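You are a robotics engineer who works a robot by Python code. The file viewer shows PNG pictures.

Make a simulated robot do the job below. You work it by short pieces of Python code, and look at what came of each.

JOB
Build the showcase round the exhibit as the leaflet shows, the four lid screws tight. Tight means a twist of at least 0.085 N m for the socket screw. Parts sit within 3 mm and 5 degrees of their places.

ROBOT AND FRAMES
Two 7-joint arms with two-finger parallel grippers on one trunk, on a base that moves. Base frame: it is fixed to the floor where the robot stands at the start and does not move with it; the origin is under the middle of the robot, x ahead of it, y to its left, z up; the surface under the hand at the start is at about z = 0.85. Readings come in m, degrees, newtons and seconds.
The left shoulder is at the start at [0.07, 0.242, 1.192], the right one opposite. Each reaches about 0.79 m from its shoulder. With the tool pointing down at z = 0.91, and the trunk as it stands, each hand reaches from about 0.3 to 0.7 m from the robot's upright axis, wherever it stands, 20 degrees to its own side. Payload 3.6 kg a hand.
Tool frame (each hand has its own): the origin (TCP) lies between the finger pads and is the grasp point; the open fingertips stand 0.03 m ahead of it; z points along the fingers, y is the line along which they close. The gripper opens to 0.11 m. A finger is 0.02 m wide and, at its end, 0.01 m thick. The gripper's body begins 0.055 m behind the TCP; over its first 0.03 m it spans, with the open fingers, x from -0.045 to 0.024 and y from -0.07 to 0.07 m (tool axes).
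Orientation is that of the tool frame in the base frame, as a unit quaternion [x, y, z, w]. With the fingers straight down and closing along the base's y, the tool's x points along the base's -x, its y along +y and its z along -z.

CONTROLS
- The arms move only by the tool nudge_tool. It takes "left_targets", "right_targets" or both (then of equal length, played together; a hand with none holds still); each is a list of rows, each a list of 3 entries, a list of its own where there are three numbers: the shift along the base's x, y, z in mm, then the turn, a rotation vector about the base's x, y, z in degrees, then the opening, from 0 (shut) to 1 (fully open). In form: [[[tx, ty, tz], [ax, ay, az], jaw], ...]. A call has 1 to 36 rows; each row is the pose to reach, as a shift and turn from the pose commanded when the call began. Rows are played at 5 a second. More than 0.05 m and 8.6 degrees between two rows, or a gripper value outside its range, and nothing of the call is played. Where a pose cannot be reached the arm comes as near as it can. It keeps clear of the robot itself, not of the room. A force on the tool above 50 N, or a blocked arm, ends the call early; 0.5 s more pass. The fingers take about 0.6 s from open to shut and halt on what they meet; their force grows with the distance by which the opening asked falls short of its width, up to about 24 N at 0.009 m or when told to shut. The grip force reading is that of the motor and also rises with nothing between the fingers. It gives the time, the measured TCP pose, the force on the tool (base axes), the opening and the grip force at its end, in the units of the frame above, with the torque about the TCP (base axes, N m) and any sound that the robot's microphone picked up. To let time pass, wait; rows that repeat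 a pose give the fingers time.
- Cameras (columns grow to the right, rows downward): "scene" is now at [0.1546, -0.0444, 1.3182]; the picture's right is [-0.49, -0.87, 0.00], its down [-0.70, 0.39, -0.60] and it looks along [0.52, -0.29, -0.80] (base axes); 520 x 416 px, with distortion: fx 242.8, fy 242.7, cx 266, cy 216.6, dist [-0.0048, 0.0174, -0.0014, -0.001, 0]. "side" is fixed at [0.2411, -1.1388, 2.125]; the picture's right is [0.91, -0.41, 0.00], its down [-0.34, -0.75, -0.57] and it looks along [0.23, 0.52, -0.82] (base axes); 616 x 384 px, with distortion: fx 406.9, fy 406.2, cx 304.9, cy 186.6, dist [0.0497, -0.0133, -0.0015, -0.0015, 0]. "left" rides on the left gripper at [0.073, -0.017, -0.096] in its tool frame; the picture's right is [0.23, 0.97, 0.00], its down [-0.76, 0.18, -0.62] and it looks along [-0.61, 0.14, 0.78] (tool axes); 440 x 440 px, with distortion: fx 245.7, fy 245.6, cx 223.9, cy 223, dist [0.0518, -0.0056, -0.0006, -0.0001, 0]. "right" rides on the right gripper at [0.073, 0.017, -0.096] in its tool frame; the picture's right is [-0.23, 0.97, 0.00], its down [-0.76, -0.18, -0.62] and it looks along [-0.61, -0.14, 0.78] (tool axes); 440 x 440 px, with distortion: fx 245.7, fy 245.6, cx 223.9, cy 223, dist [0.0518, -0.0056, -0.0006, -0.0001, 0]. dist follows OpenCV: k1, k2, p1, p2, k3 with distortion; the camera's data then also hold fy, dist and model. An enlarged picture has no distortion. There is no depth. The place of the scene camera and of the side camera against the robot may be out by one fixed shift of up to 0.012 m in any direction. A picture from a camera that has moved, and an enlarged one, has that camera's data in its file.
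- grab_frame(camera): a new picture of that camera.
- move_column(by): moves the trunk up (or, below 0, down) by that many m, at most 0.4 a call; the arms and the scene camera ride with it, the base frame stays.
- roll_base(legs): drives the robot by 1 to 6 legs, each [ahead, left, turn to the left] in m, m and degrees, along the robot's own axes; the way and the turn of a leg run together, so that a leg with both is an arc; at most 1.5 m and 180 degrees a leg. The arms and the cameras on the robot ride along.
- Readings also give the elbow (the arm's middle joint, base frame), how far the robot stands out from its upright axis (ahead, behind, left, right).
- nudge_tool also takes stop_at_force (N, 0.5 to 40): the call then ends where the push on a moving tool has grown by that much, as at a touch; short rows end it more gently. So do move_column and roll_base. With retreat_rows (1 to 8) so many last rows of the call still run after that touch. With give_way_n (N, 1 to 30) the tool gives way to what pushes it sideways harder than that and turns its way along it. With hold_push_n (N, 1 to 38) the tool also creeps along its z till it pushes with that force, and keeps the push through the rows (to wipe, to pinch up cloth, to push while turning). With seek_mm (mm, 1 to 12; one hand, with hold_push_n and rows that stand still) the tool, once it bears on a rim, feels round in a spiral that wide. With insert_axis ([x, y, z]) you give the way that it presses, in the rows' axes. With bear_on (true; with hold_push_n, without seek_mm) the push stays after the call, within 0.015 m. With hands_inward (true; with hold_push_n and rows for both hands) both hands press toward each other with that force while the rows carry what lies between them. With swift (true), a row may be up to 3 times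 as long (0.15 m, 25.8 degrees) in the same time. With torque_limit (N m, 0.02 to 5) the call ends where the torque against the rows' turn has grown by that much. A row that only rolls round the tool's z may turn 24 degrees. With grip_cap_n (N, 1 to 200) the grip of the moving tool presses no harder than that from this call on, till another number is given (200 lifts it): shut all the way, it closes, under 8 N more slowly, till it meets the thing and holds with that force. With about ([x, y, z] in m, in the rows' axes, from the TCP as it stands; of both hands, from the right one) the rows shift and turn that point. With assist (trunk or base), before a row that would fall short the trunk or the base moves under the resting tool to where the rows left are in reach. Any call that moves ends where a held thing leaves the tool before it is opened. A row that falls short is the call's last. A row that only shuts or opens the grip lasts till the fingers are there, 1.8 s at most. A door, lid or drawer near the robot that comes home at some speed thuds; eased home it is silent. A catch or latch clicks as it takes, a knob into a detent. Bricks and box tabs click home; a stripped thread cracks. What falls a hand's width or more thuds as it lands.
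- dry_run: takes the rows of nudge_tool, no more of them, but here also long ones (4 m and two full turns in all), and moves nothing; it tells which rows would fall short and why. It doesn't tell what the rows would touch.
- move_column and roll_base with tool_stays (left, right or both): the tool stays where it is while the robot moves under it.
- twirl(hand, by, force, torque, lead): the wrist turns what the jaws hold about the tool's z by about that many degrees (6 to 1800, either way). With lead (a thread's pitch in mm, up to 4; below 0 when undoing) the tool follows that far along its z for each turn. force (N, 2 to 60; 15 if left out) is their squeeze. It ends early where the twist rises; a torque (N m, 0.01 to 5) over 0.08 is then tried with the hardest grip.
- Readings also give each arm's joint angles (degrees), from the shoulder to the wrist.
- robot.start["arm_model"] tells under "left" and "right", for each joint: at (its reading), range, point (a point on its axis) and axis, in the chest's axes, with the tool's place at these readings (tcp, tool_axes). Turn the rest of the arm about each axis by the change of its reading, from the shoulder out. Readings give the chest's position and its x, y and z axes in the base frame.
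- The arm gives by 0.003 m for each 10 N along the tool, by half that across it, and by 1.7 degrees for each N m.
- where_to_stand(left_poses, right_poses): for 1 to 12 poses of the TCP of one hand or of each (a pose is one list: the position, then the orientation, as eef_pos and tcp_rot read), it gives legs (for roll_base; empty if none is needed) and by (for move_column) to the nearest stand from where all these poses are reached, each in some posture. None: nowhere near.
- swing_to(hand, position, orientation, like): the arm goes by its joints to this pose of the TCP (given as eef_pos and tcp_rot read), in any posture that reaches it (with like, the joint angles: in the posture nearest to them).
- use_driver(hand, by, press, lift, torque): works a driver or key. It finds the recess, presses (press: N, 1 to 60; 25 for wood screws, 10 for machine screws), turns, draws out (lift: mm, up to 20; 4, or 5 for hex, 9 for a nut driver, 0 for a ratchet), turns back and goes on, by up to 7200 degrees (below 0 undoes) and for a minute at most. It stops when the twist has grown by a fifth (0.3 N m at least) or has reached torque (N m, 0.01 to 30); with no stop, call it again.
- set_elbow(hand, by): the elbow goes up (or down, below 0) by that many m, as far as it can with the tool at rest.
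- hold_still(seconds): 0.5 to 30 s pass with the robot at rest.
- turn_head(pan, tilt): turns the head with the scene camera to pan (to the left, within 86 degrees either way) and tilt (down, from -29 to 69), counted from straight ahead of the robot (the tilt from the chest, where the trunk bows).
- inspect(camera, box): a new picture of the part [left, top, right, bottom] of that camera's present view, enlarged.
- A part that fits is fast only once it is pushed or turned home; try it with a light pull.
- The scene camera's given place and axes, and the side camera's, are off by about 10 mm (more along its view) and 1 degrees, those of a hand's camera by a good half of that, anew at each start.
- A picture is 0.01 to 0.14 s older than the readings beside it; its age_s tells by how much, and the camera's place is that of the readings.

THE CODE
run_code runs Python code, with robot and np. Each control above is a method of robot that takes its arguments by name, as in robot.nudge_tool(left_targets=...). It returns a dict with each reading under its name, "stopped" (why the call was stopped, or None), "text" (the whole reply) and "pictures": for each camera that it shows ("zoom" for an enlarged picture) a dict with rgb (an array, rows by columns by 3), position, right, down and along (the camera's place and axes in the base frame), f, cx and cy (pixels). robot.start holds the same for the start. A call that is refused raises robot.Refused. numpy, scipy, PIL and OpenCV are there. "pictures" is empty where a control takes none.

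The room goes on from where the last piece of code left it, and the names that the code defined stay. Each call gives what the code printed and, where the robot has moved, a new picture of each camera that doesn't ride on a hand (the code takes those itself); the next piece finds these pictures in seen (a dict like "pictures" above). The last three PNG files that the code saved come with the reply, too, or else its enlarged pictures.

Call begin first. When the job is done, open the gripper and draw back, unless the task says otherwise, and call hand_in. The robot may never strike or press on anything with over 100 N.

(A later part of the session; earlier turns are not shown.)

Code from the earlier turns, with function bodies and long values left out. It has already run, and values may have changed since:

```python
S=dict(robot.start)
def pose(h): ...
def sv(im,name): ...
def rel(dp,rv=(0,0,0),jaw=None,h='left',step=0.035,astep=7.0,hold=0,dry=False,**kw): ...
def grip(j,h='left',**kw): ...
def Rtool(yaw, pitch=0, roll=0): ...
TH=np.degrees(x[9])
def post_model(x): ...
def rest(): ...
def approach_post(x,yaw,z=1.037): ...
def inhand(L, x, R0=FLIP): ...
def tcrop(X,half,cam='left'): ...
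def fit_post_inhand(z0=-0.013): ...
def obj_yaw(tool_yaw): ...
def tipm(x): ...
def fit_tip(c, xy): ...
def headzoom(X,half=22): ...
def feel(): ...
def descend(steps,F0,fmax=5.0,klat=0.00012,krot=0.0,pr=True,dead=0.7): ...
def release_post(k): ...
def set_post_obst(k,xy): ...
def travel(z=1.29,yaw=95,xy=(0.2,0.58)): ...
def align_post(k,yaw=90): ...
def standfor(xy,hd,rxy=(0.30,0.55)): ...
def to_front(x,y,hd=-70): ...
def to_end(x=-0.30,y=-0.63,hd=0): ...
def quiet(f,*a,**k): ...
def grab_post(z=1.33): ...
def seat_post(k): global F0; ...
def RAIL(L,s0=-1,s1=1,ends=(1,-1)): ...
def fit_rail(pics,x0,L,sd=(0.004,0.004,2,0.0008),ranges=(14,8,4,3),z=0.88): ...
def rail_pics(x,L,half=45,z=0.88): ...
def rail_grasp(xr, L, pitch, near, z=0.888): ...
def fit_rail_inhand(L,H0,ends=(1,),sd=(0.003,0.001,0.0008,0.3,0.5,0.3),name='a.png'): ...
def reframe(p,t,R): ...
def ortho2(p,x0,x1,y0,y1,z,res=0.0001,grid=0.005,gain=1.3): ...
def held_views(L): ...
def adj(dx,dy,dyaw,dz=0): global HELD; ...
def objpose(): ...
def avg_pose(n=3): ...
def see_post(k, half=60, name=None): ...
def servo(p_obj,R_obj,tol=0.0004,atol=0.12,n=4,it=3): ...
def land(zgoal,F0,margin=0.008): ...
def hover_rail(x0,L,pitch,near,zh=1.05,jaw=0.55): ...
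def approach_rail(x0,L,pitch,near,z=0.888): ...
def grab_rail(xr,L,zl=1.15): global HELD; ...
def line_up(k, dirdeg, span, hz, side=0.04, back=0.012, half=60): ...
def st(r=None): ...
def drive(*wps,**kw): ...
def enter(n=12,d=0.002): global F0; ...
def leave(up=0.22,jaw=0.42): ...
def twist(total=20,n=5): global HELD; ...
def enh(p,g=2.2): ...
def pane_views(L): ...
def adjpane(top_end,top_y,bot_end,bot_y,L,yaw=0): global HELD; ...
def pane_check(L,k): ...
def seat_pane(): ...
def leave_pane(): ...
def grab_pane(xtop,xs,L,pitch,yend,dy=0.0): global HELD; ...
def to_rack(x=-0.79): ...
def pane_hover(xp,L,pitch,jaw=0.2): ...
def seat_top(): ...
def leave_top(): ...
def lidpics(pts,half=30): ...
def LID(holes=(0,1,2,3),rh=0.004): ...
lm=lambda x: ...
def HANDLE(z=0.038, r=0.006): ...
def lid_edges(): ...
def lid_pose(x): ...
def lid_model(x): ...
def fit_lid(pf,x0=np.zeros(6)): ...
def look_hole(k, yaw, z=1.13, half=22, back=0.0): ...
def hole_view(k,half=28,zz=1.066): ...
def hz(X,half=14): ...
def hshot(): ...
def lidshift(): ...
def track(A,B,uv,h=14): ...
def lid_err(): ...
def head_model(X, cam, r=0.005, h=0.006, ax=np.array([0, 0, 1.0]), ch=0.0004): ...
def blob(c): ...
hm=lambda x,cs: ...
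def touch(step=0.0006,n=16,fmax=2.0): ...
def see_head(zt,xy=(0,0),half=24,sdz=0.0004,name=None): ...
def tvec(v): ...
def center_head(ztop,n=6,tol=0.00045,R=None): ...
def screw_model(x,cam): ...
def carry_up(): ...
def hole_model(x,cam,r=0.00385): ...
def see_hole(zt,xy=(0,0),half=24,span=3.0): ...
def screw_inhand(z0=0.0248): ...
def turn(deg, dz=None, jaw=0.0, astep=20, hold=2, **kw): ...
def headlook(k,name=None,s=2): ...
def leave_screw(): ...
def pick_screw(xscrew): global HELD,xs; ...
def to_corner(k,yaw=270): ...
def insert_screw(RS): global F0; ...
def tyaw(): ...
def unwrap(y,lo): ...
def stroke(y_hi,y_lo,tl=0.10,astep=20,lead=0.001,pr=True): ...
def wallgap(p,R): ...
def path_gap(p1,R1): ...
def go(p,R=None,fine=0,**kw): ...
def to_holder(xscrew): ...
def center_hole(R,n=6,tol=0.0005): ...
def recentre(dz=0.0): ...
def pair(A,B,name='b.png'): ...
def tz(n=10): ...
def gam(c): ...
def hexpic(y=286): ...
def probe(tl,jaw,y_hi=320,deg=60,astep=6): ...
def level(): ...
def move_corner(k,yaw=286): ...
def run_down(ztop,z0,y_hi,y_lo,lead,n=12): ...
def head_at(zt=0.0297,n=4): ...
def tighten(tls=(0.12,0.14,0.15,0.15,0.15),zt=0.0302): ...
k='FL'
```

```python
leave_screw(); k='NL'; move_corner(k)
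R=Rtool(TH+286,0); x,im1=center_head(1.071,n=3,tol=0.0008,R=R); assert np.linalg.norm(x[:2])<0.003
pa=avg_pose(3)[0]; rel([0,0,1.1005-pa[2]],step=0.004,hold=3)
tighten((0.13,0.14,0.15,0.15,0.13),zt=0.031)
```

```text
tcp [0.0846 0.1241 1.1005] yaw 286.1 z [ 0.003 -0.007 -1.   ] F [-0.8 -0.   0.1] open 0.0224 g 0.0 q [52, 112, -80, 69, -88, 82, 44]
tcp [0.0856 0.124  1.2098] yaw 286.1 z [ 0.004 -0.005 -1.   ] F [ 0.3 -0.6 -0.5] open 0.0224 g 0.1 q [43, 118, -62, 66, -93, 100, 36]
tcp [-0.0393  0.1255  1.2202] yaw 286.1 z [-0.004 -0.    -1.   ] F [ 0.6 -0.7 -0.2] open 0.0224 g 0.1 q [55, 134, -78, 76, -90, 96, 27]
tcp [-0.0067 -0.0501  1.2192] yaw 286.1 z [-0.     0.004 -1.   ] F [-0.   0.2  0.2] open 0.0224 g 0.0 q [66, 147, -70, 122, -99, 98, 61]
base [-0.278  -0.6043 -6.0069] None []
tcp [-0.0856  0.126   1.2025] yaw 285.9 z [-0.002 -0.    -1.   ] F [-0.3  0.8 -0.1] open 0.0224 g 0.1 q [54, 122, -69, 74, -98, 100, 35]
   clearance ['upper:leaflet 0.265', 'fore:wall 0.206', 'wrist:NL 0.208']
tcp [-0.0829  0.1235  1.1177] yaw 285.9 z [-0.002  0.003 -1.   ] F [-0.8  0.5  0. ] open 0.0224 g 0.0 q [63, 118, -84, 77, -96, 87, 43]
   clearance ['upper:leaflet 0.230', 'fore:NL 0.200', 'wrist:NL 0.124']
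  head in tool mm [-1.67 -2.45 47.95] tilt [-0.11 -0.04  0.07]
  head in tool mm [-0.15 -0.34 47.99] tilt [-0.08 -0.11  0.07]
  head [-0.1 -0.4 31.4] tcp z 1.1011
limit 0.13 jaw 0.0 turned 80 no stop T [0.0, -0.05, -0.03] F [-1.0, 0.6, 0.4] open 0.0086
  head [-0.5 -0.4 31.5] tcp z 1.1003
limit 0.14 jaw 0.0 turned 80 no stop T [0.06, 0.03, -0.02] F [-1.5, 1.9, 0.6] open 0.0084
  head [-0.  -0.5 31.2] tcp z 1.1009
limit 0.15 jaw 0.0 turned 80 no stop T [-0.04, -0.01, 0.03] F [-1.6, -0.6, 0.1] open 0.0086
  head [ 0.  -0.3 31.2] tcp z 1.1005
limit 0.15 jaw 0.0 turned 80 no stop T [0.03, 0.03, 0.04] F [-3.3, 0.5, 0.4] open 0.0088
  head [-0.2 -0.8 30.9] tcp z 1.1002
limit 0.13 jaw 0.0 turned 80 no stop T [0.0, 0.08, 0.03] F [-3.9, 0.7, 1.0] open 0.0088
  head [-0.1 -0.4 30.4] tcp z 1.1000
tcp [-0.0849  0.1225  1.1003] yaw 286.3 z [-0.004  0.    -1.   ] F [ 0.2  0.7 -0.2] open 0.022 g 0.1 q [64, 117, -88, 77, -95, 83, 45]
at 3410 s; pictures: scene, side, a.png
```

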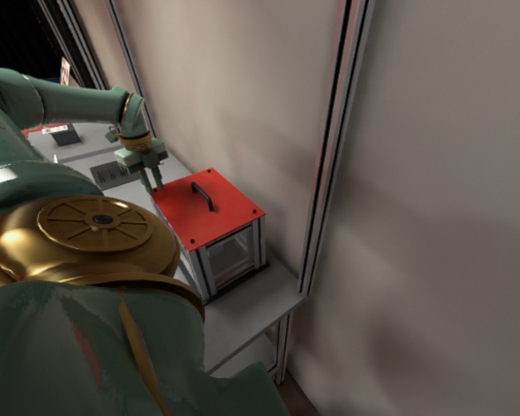

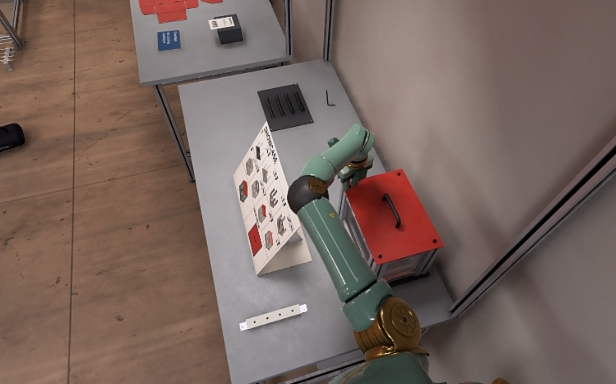

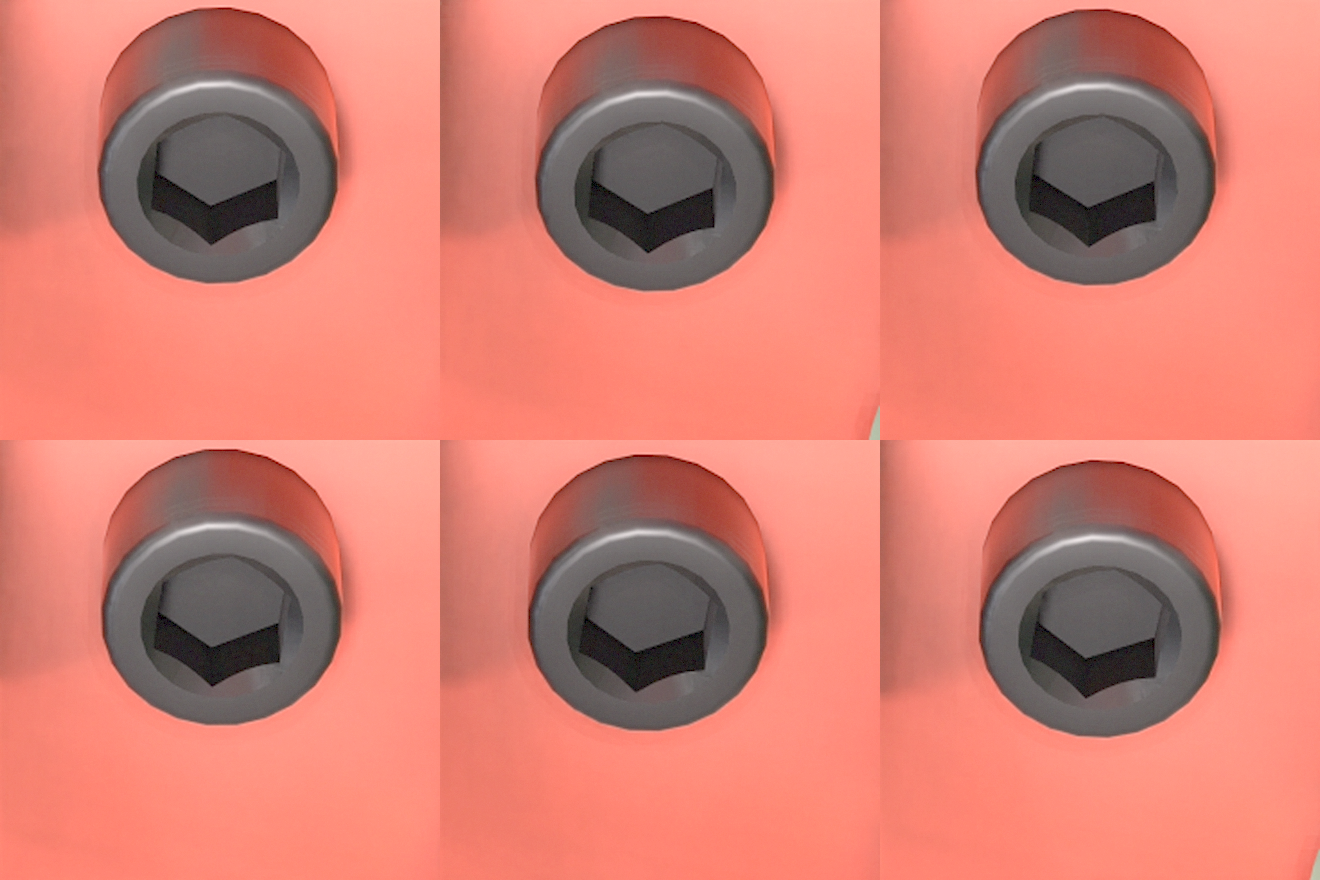

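```python
head_at(0.0312); ims=[hexpic()]
for tl,astep in ((0.09,6),(0.10,6),(0.11,6),(0.12,6),(0.13,6)):
    probe(tl,0.0,astep=astep,y_hi=320,deg=50); head_at(0.0315,n=3); ims.append(hexpic())
sv(np.vstack([np.hstack(ims[:3]),np.hstack(ims[3:6])]),'a.png'); st()
```

```text
head [-0.4 -0.2 31.4] tcp z 1.1003
limit 0.09 jaw 0.0 turned 34 stopped in row 8 (le T [0.02, 0.0, 0.06] F [0.1, 0.2, 0.5] open 0.0078
  head [-0.4 -0.1 31.3] tcp z 1.1001
limit 0.1 jaw 0.0 turned 35 stopped in row 8 (le T [0.01, 0.0, 0.06] F [-0.5, -0.4, 0.2] open 0.0079
  head [-0.  -0.6 32.1] tcp z 1.1006
limit 0.11 jaw 0.0 turned 50 no stop T [0.02, -0.02, 0.06] F [-1.1, -0.4, 0.3] open 0.0085
  head [-0.2  0.  31.8] tcp z 1.1014
limit 0.12 jaw 0.0 turned 50 no stop T [-0.02, -0.02, 0.06] F [-0.5, 0.4, 1.3] open 0.0084
  head [-0.3  0.2 31.9] tcp z 1.1010
limit 0.13 jaw 0.0 turned 50 no stop T [0.01, 0.03, 0.05] F [-1.1, 0.8, 1.0] open 0.0085
  head [ 0.3  0.1 32. ] tcp z 1.1010
tcp [-0.0843  0.1224  1.1009] yaw 286.0 z [-0.004 -0.    -1.   ] F [-0.3 -0.2  1.3] open 0.0214 g 0.1 q [63, 118, -87, 77, -94, 83, 44]
at 3481 s; pictures: scene, side, a.png
```

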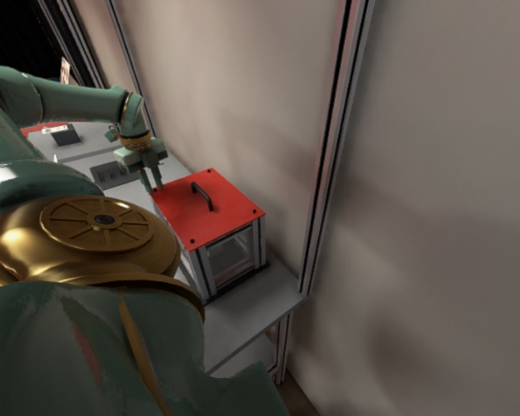

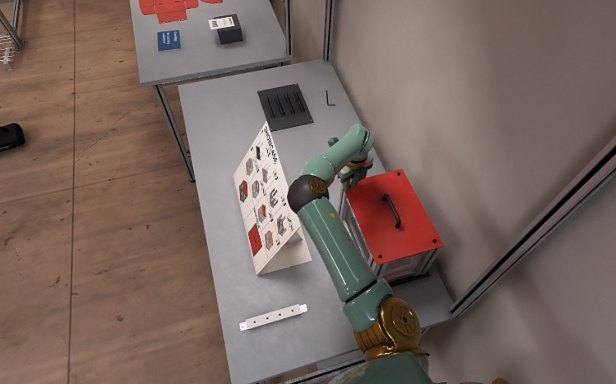

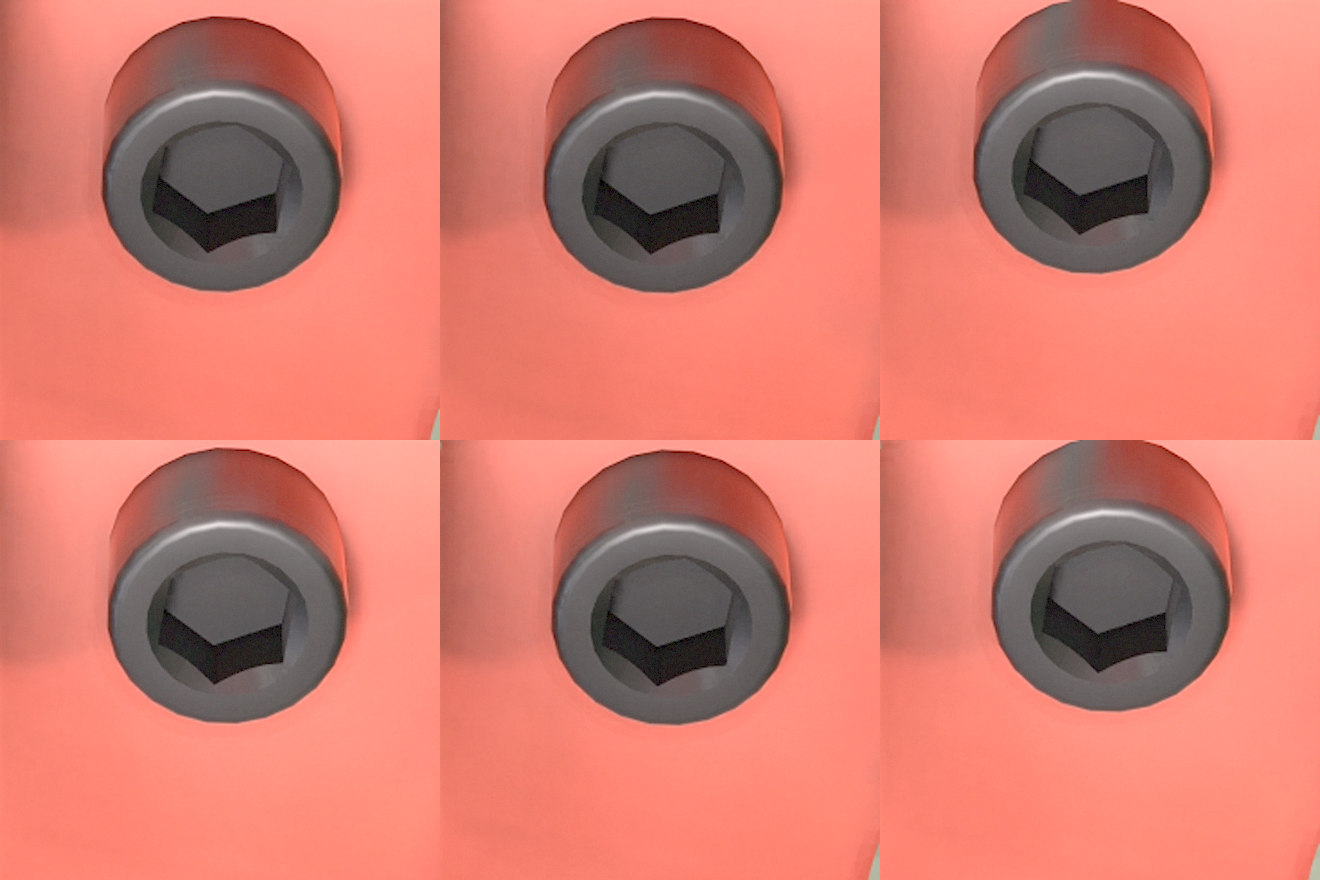

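```python
def probe2(tl,y_hi,deg=36,astep=6):
    grip(0.17); d=unwrap(tyaw(),60)-y_hi
    if abs(d)>1: turn(d,dz=0,jaw=0.17,astep=23,hold=1)
    grip(0.0); rel([0,0,0],hold=2); b=tz(6); y=tyaw(); op=S['left_opening']
    r=turn(deg,dz=0,jaw=0.0,astep=astep,hold=0,torque_limit=tl)
    print('from %.0f'%y,'open',op,'start twist',b,'limit',tl,'turned %.0f'%((y-tyaw())%360),(r.get('stopped') or 'no stop')[:18],'T',S['left_torque'][2],'open',S['left_opening'])
    return bool(r.get('stopped'))
head_at(0.0305); ims=[hexpic()]
for tl,y in ((0.12,296),(0.13,290),(0.14,296),(0.14,302),(0.15,296)):
    probe2(tl,y); head_at(0.0305,n=3); ims.append(hexpic())
sv(np.vstack([np.hstack(ims[:3]),np.hstack(ims[3:6])]),'a.png'); st()
```

```text
head [-0.1 -0.1 30.1] tcp z 1.0993
from 296 open 0.0078 start twist (-0.047, 0.003) limit 0.12 turned 8 stopped in row 3 ( T 0.03 open 0.0079
  head [-0.4 -0.2 30.5] tcp z 1.1007
from 290 open 0.0074 start twist (0.027, 0.012) limit 0.13 turned 36 no stop T 0.06 open 0.0087
  head [ 0.2 -0.2 30.6] tcp z 1.0995
from 296 open 0.0081 start twist (-0.025, 0.011) limit 0.14 turned 9 stopped in row 3 ( T 0.07 open 0.0081
  head [ 0.2 -0.2 30.2] tcp z 1.0995
from 302 open 0.008 start twist (-0.02, 0.002) limit 0.14 turned 13 stopped in row 4 ( T 0.05 open 0.0079
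  head [ 0.4 -0.4 30.3] tcp z 1.1000
from 296 open 0.0081 start twist (0.0, 0.011) limit 0.15 turned 8 stopped in row 3 ( T 0.07 open 0.0081
  head [-0.1  0.3 30.3] tcp z 1.1005
tcp [-0.0843  0.1223  1.1005] yaw 286.1 z [-0.    -0.006 -1.   ] F [ 0.5 -0.5  0.1] open 0.0219 g 0.0 q [60, 118, -87, 77, -91, 81, 44]
at 3552 s; pictures: scene, side, a.png
```

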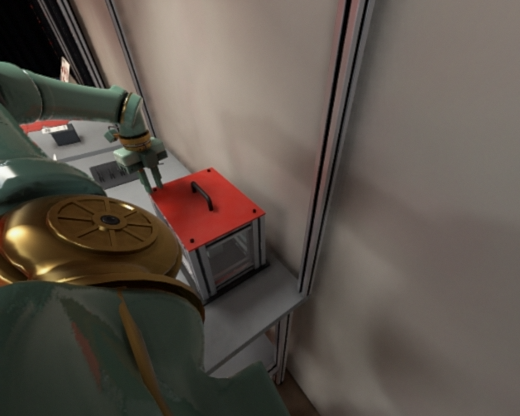

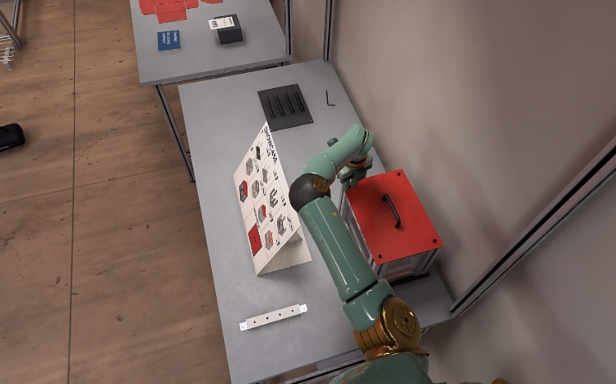

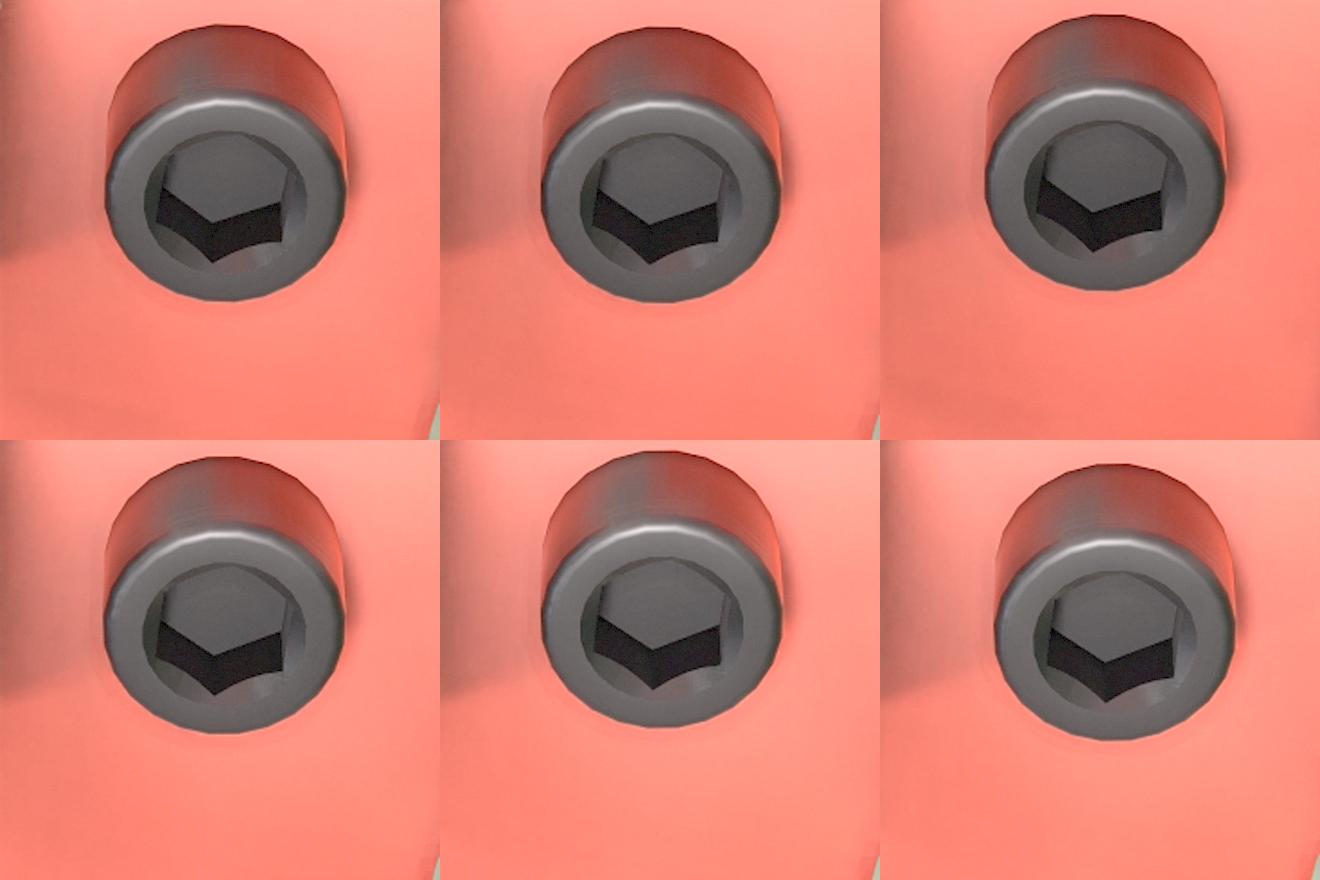

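```python
head_at(0.0300); ims=[hexpic()]
for i in range(3):
    grip(0.17); turn(unwrap(tyaw(),60)-347,dz=0,jaw=0.17,astep=23,hold=1); grip(0.0)
    r=turn(128,dz=0,jaw=0.0,astep=8,hold=0); print(S['left_torque'],S['left_wrist_force'],S['left_opening'],r.get('stopped'))
    head_at(0.0300,n=3)
    if i!=1: ims.append(hexpic())
sv(np.hstack(ims),'a.png'); st()
```

```text
head [ 0.5 -0.8 29.8] tcp z 1.0984
[0.06, 0.05, 0.12] [-2.7, 2.0, 0.5] 0.0081 None
  head [-0.2 -0.9 29.6] tcp z 1.0987
[-0.02, 0.05, 0.14] [-3.4, 1.8, 0.9] 0.0081 None
  head [ 1.3 -0.5 29. ] tcp z 1.0984
[0.02, 0.05, 0.13] [-4.6, 4.2, 1.5] 0.0084 None
  head [ 0.5 -0.2 30. ] tcp z 1.0990
tcp [-0.0862  0.1218  1.099 ] yaw 286.3 z [-0.001  0.002 -1.   ] F [-0.7  0.6 -0.7] open 0.0221 g 0.0 q [59, 118, -86, 77, -90, 80, 45]
at 3599 s; pictures: scene, side, a.png
```

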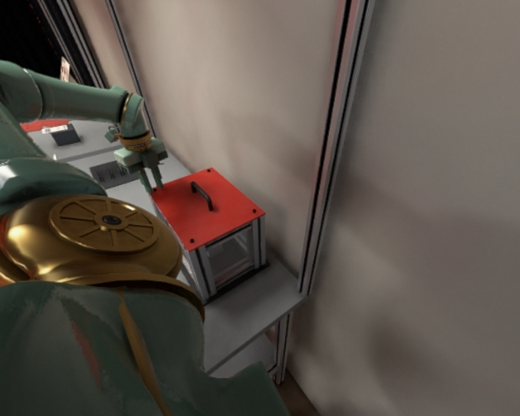

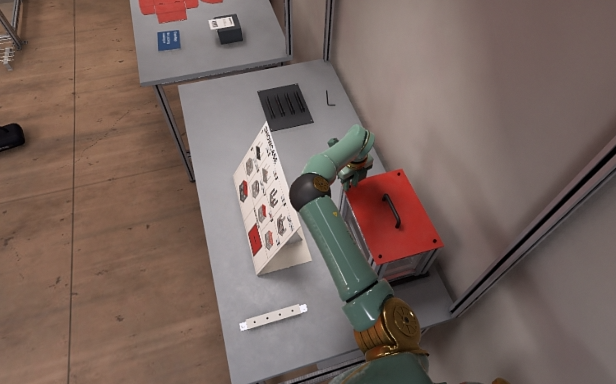

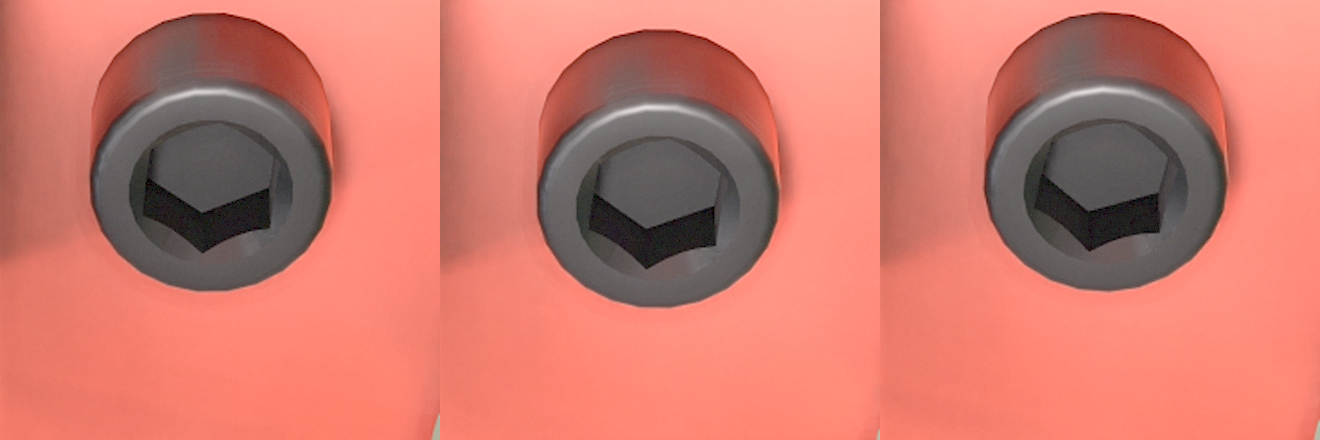

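```python
def final_pulls(k_,flat,n=4):
    global k
    leave_screw(); k=k_; quiet(move_corner,k); st()
    R=Rtool(TH+286,0); x,im1=center_head(1.071,n=3,tol=0.0008,R=R); assert np.linalg.norm(x[:2])<0.003
    pa=avg_pose(3)[0]; rel([0,0,1.0997-pa[2]],step=0.004,hold=3)
    head_at(0.0300); ims=[hexpic()]
    for i in range(n):
        assert wallgap(*pose('left'))>0.010
        y0=flat-3-1.2*i; y1=max(y0-69,240)
        grip(0.17); turn(unwrap(tyaw(),60)-y0,dz=0,jaw=0.17,astep=23,hold=1); grip(0.0)
        r=turn(unwrap(tyaw(),60)-y1,dz=0,jaw=0.0,astep=8,hold=0); T=[S['left_torque'][2]]; F=S['left_wrist_force']; op=S['left_opening']
        print(k,'%.0f->%.0f'%(y0,tyaw()),'twist',T,tz(2)[0],'F',F,op,r.get('stopped')); assert not r.get('stopped')
        head_at(0.0300,n=3)
        if i in(1,n-1): ims.append(hexpic())
    sv(np.hstack(ims),'a.png'); st()
final_pulls('FL',352)
```

```text
tcp [-0.0865  0.1224  1.0997] yaw 286.4 z [ 0.  0. -1.] F [-0.5 -0.2  0. ] open 0.0221 g 0.1 q [59, 118, -86, 77, -90, 80, 45]
tcp [-0.0879  0.1238  1.2102] yaw 286.4 z [ 0.001  0.002 -1.   ] F [ 0.3  0.1 -0.6] open 0.0221 g 0.1 q [49, 124, -68, 75, -92, 97, 36]
tcp [0.0852 0.1259 1.1167] yaw 286.1 z [ 0.     0.004 -1.   ] F [-0.3  0.8 -0.8] open 0.0221 g 0.0 q [54, 113, -78, 69, -93, 86, 44]
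  head in tool mm [-2.05 -1.27 48.  ] tilt [-0.26  0.07 -0.01]
  head in tool mm [-0.57 -0.94 48.28] tilt [-0.24  0.13 -0.02]
  head [ 0.  -0.5 30.1] tcp z 1.0990
FL 349->280 twist [0.02] 0.05 F [-1.0, -0.1, 0.1] 0.0082 None
  head [-0.  -0.6 29.5] tcp z 1.0988
FL 348->279 twist [0.09] 0.05 F [0.8, -1.3, 1.3] 0.0083 None
  head [-0.6 -0.7 30.3] tcp z 1.0991
FL 347->278 twist [0.07] 0.045 F [-1.0, -2.0, 0.1] 0.0082 None
  head [ 0.4  0.2 29.5] tcp z 1.0989
FL 345->276 twist [0.12] 0.07 F [-1.5, 1.1, 1.4] 0.0082 None
  head [-0.1  0.1 30. ] tcp z 1.0991
tcp [0.0857 0.1236 1.0987] yaw 286.1 z [ 0.001 -0.003 -1.   ] F [0.2 0.7 0.2] open 0.0225 g 0.0 q [55, 112, -81, 70, -91, 83, 45]
at 3681 s; pictures: scene, side, a.png
```

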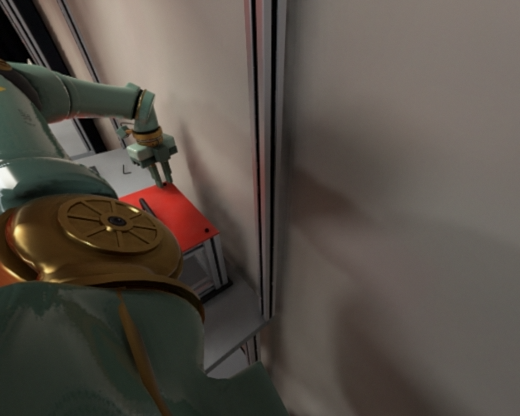

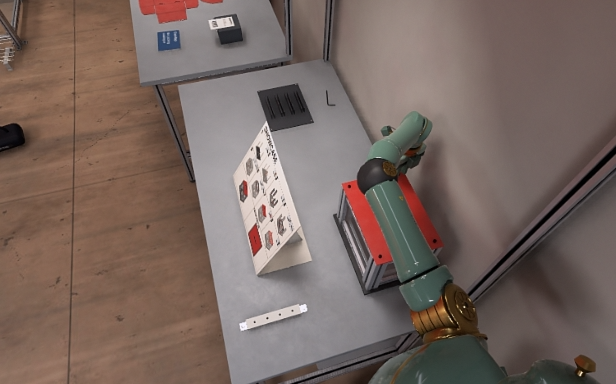

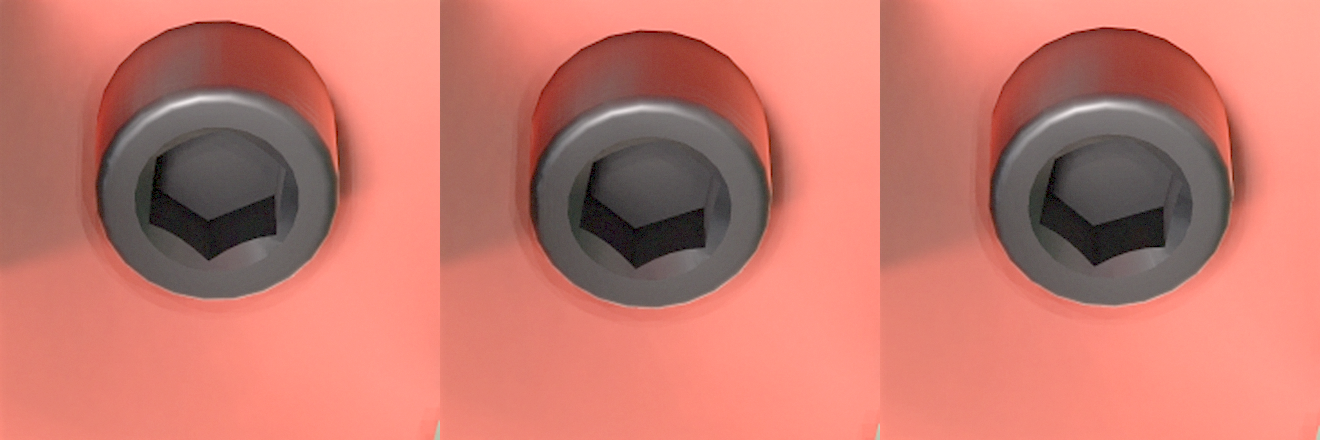

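```python
ims=[hexpic()]
for tl,y in ((0.11,350),(0.12,350),(0.13,350),(0.13,349)):
    probe2(tl,y,deg=76,astep=8); head_at(0.0302,n=3)
ims.append(hexpic())
for i in range(2):
    grip(0.17); turn(unwrap(tyaw(),60)-344,dz=0,jaw=0.17,astep=23,hold=1); grip(0.0)
    r=turn(70,dz=0,jaw=0.0,astep=8,hold=0); print(S['left_torque'],S['left_wrist_force'],S['left_opening'],r.get('stopped')); head_at(0.0300,n=2)
ims.append(hexpic()); sv(np.hstack(ims),'a.png'); st()
```

```text
from 350 open 0.0079 start twist (-0.005, 0.007) limit 0.11 turned 5 stopped in row 3 ( T 0.04 open 0.0079
  head [ 0.3 -0.7 30.6] tcp z 1.0988
from 350 open 0.008 start twist (-0.005, 0.009) limit 0.12 turned 7 stopped in row 3 ( T 0.08 open 0.0077
  head [ 0.1 -0.8 29.9] tcp z 1.0987
from 350 open 0.0081 start twist (-0.005, 0.01) limit 0.13 turned 76 no stop T 0.11 open 0.0087
  head [-0.5 -0.8 30.1] tcp z 1.0992
from 349 open 0.0076 start twist (-0.013, 0.014) limit 0.13 turned 6 stopped in row 3 ( T 0.04 open 0.008
  head [ 0.4 -0.6 30.6] tcp z 1.0995
[-0.07, 0.06, 0.15] [-2.6, -1.1, 0.5] 0.0083 None
  head [-0.  -0.7 30. ] tcp z 1.0992
[-0.01, -0.03, 0.04] [-1.1, 0.4, 0.6] 0.0086 None
  head [-0.4 -0.3 30.5] tcp z 1.0996
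tcp [0.0849 0.1247 1.1005] yaw 285.5 z [-0.    -0.001 -1.   ] F [-0.7 -0.2 -0.4] open 0.0227 g 0.0 q [52, 112, -80, 70, -88, 81, 45]
at 3766 s; pictures: scene, side, a.png
```

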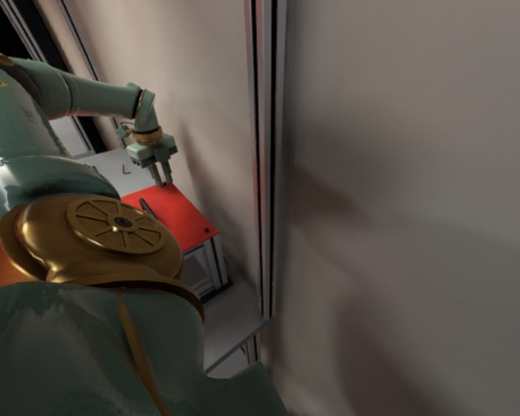

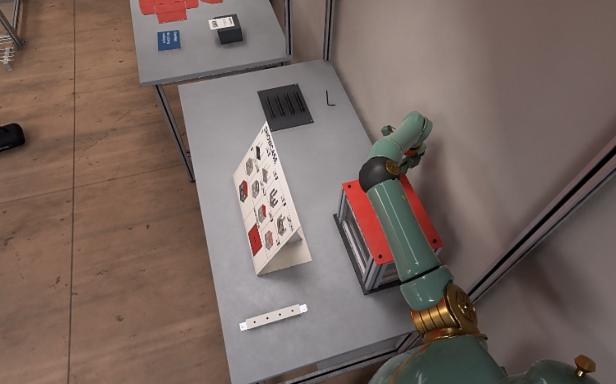

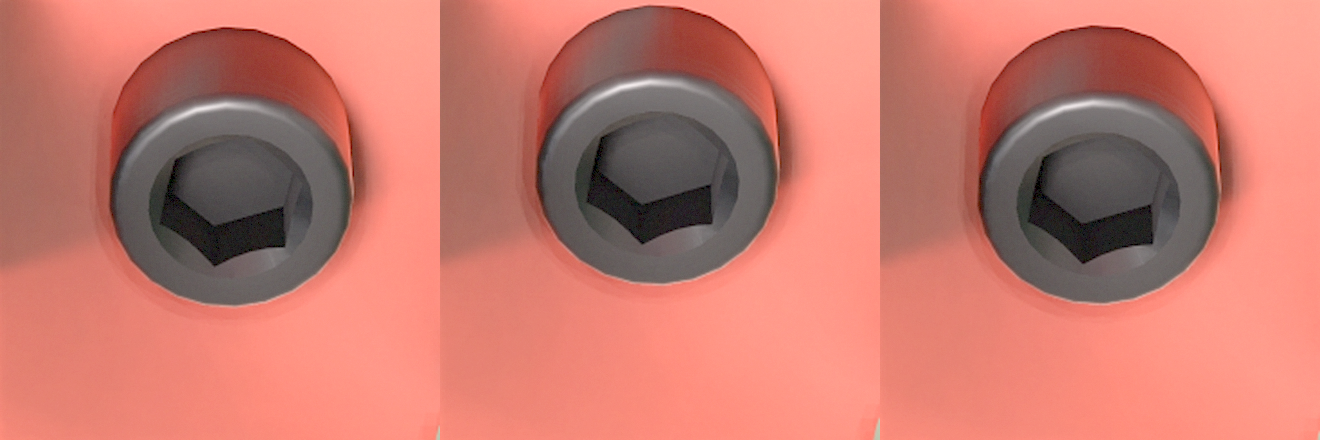

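```python
final_pulls('FR',318.5,n=4)
ims=[hexpic()]
for tl,y in ((0.11,316),(0.12,315)):
    probe2(tl,y,deg=72,astep=8); head_at(0.0302,n=3)
ims.append(hexpic()); sv(np.hstack(ims),'b.png')
```

```text
tcp [0.0833 0.1243 1.0994] yaw 285.6 z [ 0.  0. -1.] F [ 1.  -0.1 -0.1] open 0.0227 g 0.0 q [52, 112, -80, 70, -88, 81, 45]
tcp [0.0831 0.1242 1.2087] yaw 285.6 z [ 0.002 -0.001 -1.   ] F [ 0.3  0.3 -0.2] open 0.0227 g 0.0 q [42, 119, -62, 68, -93, 98, 37]
tcp [ 0.0842 -0.1257  1.1193] yaw 285.8 z [-0.    -0.002 -1.   ] F [0.5 0.8 0.3] open 0.0227 g 0.0 q [29, 100, -36, 104, -112, 94, 86]
  head in tool mm [-1.77  1.6  52.28] tilt [0.11 0.01 0.18]
  head in tool mm [-1.08  0.   51.93] tilt [-0.12 -0.18 -0.18]
  head in tool mm [-0.39  0.57 51.62] tilt [-0.15 -0.12 -0.19]
  head [-0.4 -0.  30.4] tcp z 1.0984
FR 316->247 twist [0.1] 0.08 F [-3.2, 1.2, 0.3] 0.0081 None
  head [-0.3 -0.1 30.4] tcp z 1.0992
FR 314->245 twist [0.14] 0.065 F [-4.6, -0.9, 1.5] 0.0078 None
  head [-0.4 -0.6 29.5] tcp z 1.0991
FR 313->244 twist [0.09] 0.095 F [-2.9, -0.1, 0.5] 0.0081 None
  head [ 0.   0.1 30.5] tcp z 1.0995
FR 312->243 twist [0.09] 0.045 F [-4.2, 1.1, 0.7] 0.0079 None
  head [-0.1 -0.8 30.1] tcp z 1.0997
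tcp [ 0.0867 -0.1275  1.1004] yaw 286.1 z [-0.001 -0.002 -1.   ] F [ 0.2  0.4 -0.8] open 0.0218 g 0.0 q [28, 98, -36, 103, -113, 92, 87]
from 316 open 0.008 start twist (-0.052, 0.005) limit 0.11 turned 8 stopped in row 3 ( T 0.04 open 0.008
  head [-0.3 -0.7 30.8] tcp z 1.1002
from 315 open 0.0078 start twist (-0.04, 0.013) limit 0.12 turned 7 stopped in row 3 ( T 0.02 open 0.0078
  head [-0.3  0.7 29.3] tcp z 1.0977
at 3874 s; pictures: scene, side, a.png, b.png
```

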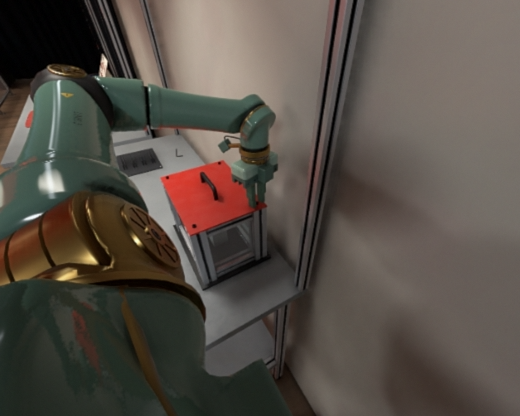

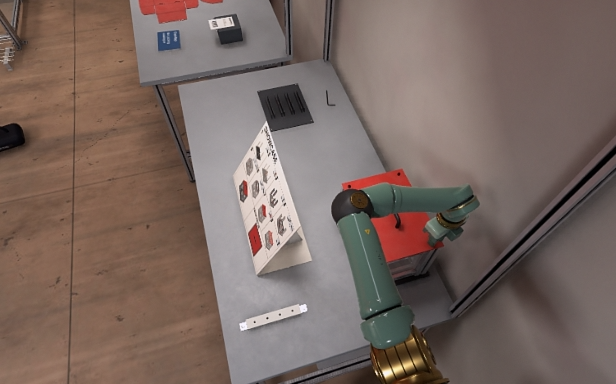

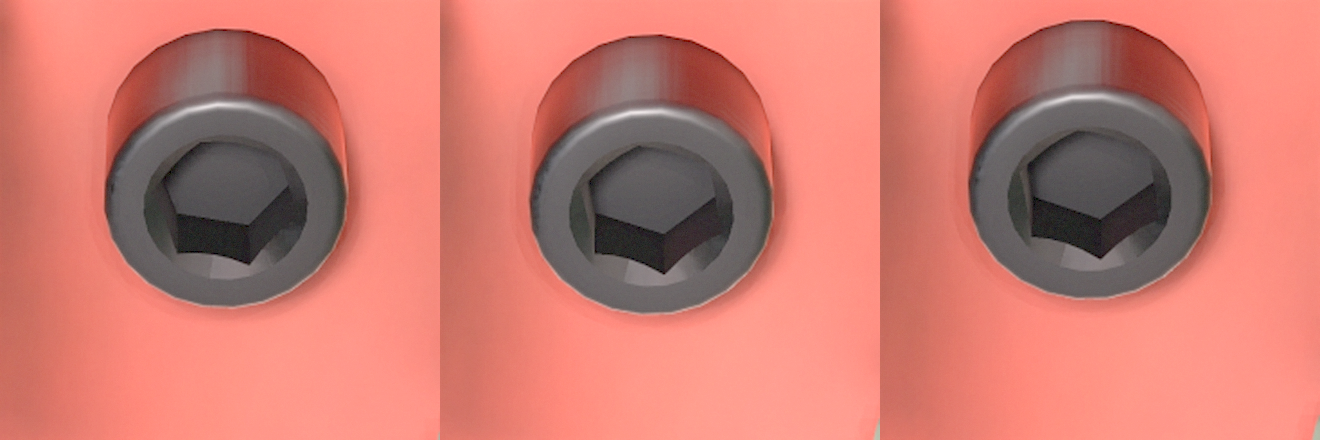

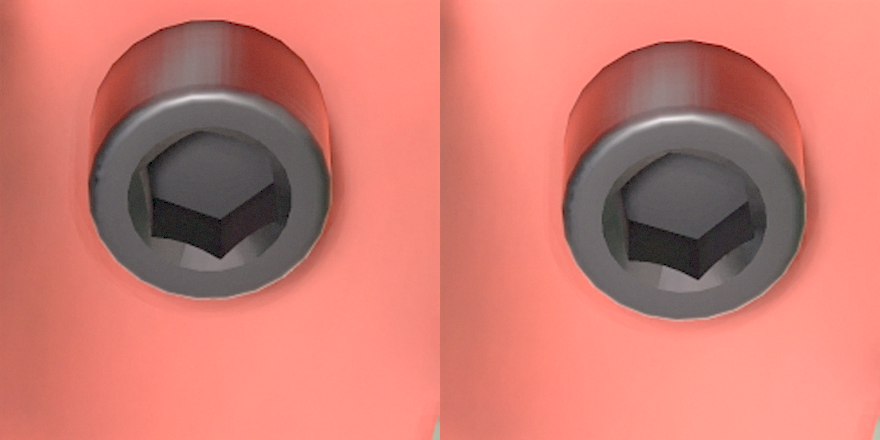

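```python
def fwd(y0,y1,zt=0.0300):
    assert wallgap(*pose('left'))>0.010
    grip(0.17); turn(unwrap(tyaw(),60)-y0,dz=0,jaw=0.17,astep=23,hold=1); grip(0.0)
    r=turn(unwrap(tyaw(),60)-y1,dz=0,jaw=0.0,astep=8,hold=0); print('%.0f->%.0f'%(y0,tyaw()),'twist',S['left_torque'][2],S['left_wrist_force'],S['left_opening'],r.get('stopped')); assert not r.get('stopped')
    head_at(zt,n=3)
head_at(0.0302); ims=[hexpic()]
fwd(308,240); fwd(306,239); ims.append(hexpic())
probe2(0.11,307,deg=66,astep=8); head_at(0.0302,n=3); probe2(0.12,307,deg=66,astep=8); head_at(0.0302,n=3)
fwd(305,238); fwd(304,238); ims.append(hexpic()); sv(np.hstack(ims),'a.png'); st()
```

```text
head [ 0.4 -0.3 30.3] tcp z 1.0991
308->240 twist 0.14 [-4.2, 0.3, 1.3] 0.0082 None
  head [-0.2 -0.6 30.4] tcp z 1.0989
306->240 twist 0.12 [-5.3, 1.2, 0.5] 0.0079 None
  head [-0.4 -0.7 29.9] tcp z 1.0987
from 307 open 0.0081 start twist (0.03, 0.016) limit 0.11 turned 4 stopped in row 2 ( T 0.07 open 0.0079
  head [-0.5 -0.1 30.4] tcp z 1.0989
from 307 open 0.0075 start twist (0.017, 0.006) limit 0.12 turned 65 stopped in row 9 ( T 0.03 open 0.0075
  head [-0.5 -0.4 30.2] tcp z 1.0991
305->238 twist 0.13 [-2.6, 2.7, 0.4] 0.0081 None
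  head [-0.   0.1 29.8] tcp z 1.0989
304->238 twist 0.12 [-4.6, 1.5, -0.7] 0.0082 None
  head [-0.2 -0.2 30.6] tcp z 1.0994
tcp [ 0.0863 -0.1264  1.0992] yaw 286.3 z [-0.004  0.007 -1.   ] F [ 0.1 -0.5  0.2] open 0.0221 g 0.0 q [21, 99, -31, 104, -111, 90, 89]
at 3954 s; pictures: scene, side, a.png
```

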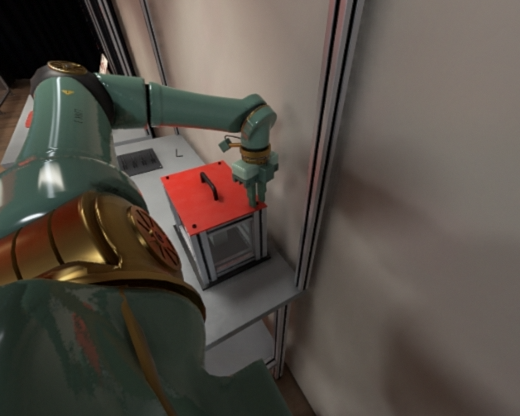

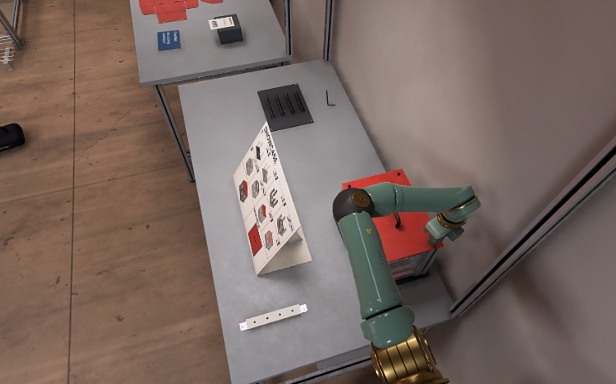

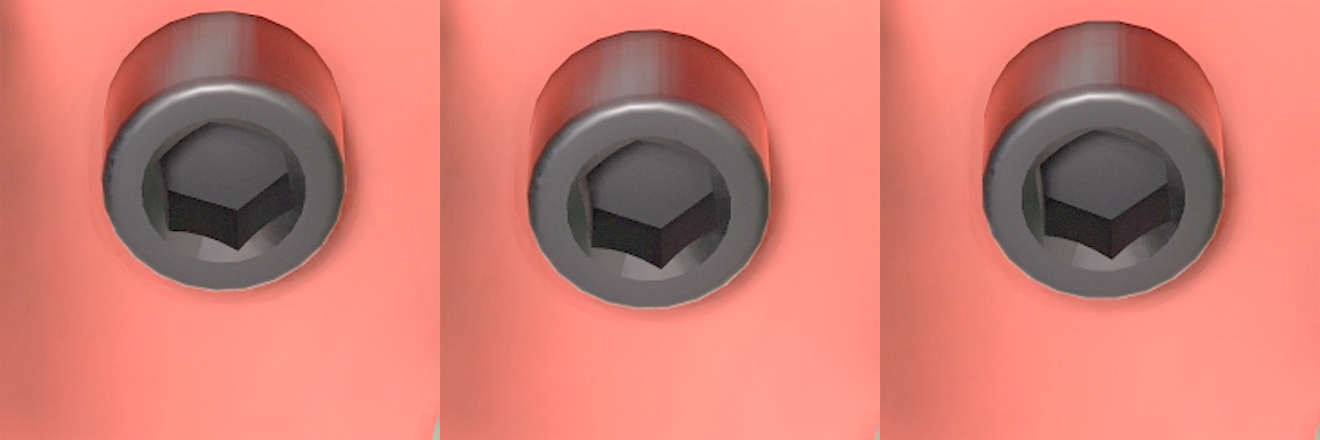

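```python
final_pulls('NR',330,n=6)
```

```text
tcp [ 0.0854 -0.1266  1.0998] yaw 286.4 z [-0.004  0.005 -1.   ] F [-0.7 -0.5 -0.5] open 0.0221 g 0.0 q [21, 99, -31, 104, -111, 90, 89]
tcp [ 0.0836 -0.1281  1.2095] yaw 286.4 z [-0.004  0.005 -1.   ] F [-0.1 -0.1  0. ] open 0.0221 g 0.0 q [21, 106, -17, 102, -109, 107, 79]
tcp [-0.0839 -0.1259  1.1194] yaw 285.8 z [ 0.002 -0.001 -1.   ] F [ 0.6  0.4 -0.4] open 0.0221 g 0.0 q [47, 105, -55, 109, -110, 91, 85]
  head in tool mm [-2.7   0.57 51.24] tilt [0.06 0.06 0.25]
  head in tool mm [-0.08  0.33 50.49] tilt [0.07 0.12 0.28]
  head [-0.  -0.5 30.2] tcp z 1.0992
NR 327->258 twist [0.12] 0.025 F [-2.4, 0.6, 0.6] 0.0083 None
  head [-0.1 -0.3 30.5] tcp z 1.0990
NR 326->257 twist [0.09] 0.065 F [-3.1, -1.6, 0.8] 0.0083 None
  head [-0.3 -0.2 30.3] tcp z 1.0990
NR 325->256 twist [0.14] 0.015 F [-1.1, -0.2, 0.5] 0.0084 None
  head [ 0.1 -0.1 30.3] tcp z 1.0992
NR 323->254 twist [0.11] 0.025 F [-2.2, -0.4, 1.0] 0.0087 None
  head [ 0.2 -0.3 29.9] tcp z 1.0990
NR 322->253 twist [0.15] 0.045 F [-2.7, 1.3, 3.9] 0.0089 None
  head [-0.4 -0.  30.1] tcp z 1.0992
NR 321->252 twist [0.1] 0.07 F [-2.4, -0.5, 1.6] 0.0084 None
  head [-0.3 -0.1 29.9] tcp z 1.0989
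tcp [-0.0828 -0.1272  1.0983] yaw 286.0 z [-0.008 -0.003 -1.   ] F [-0.2  0.5  0.5] open 0.0226 g 0.0 q [46, 104, -58, 108, -110, 88, 87]
at 4047 s; pictures: scene, side, a.png
```

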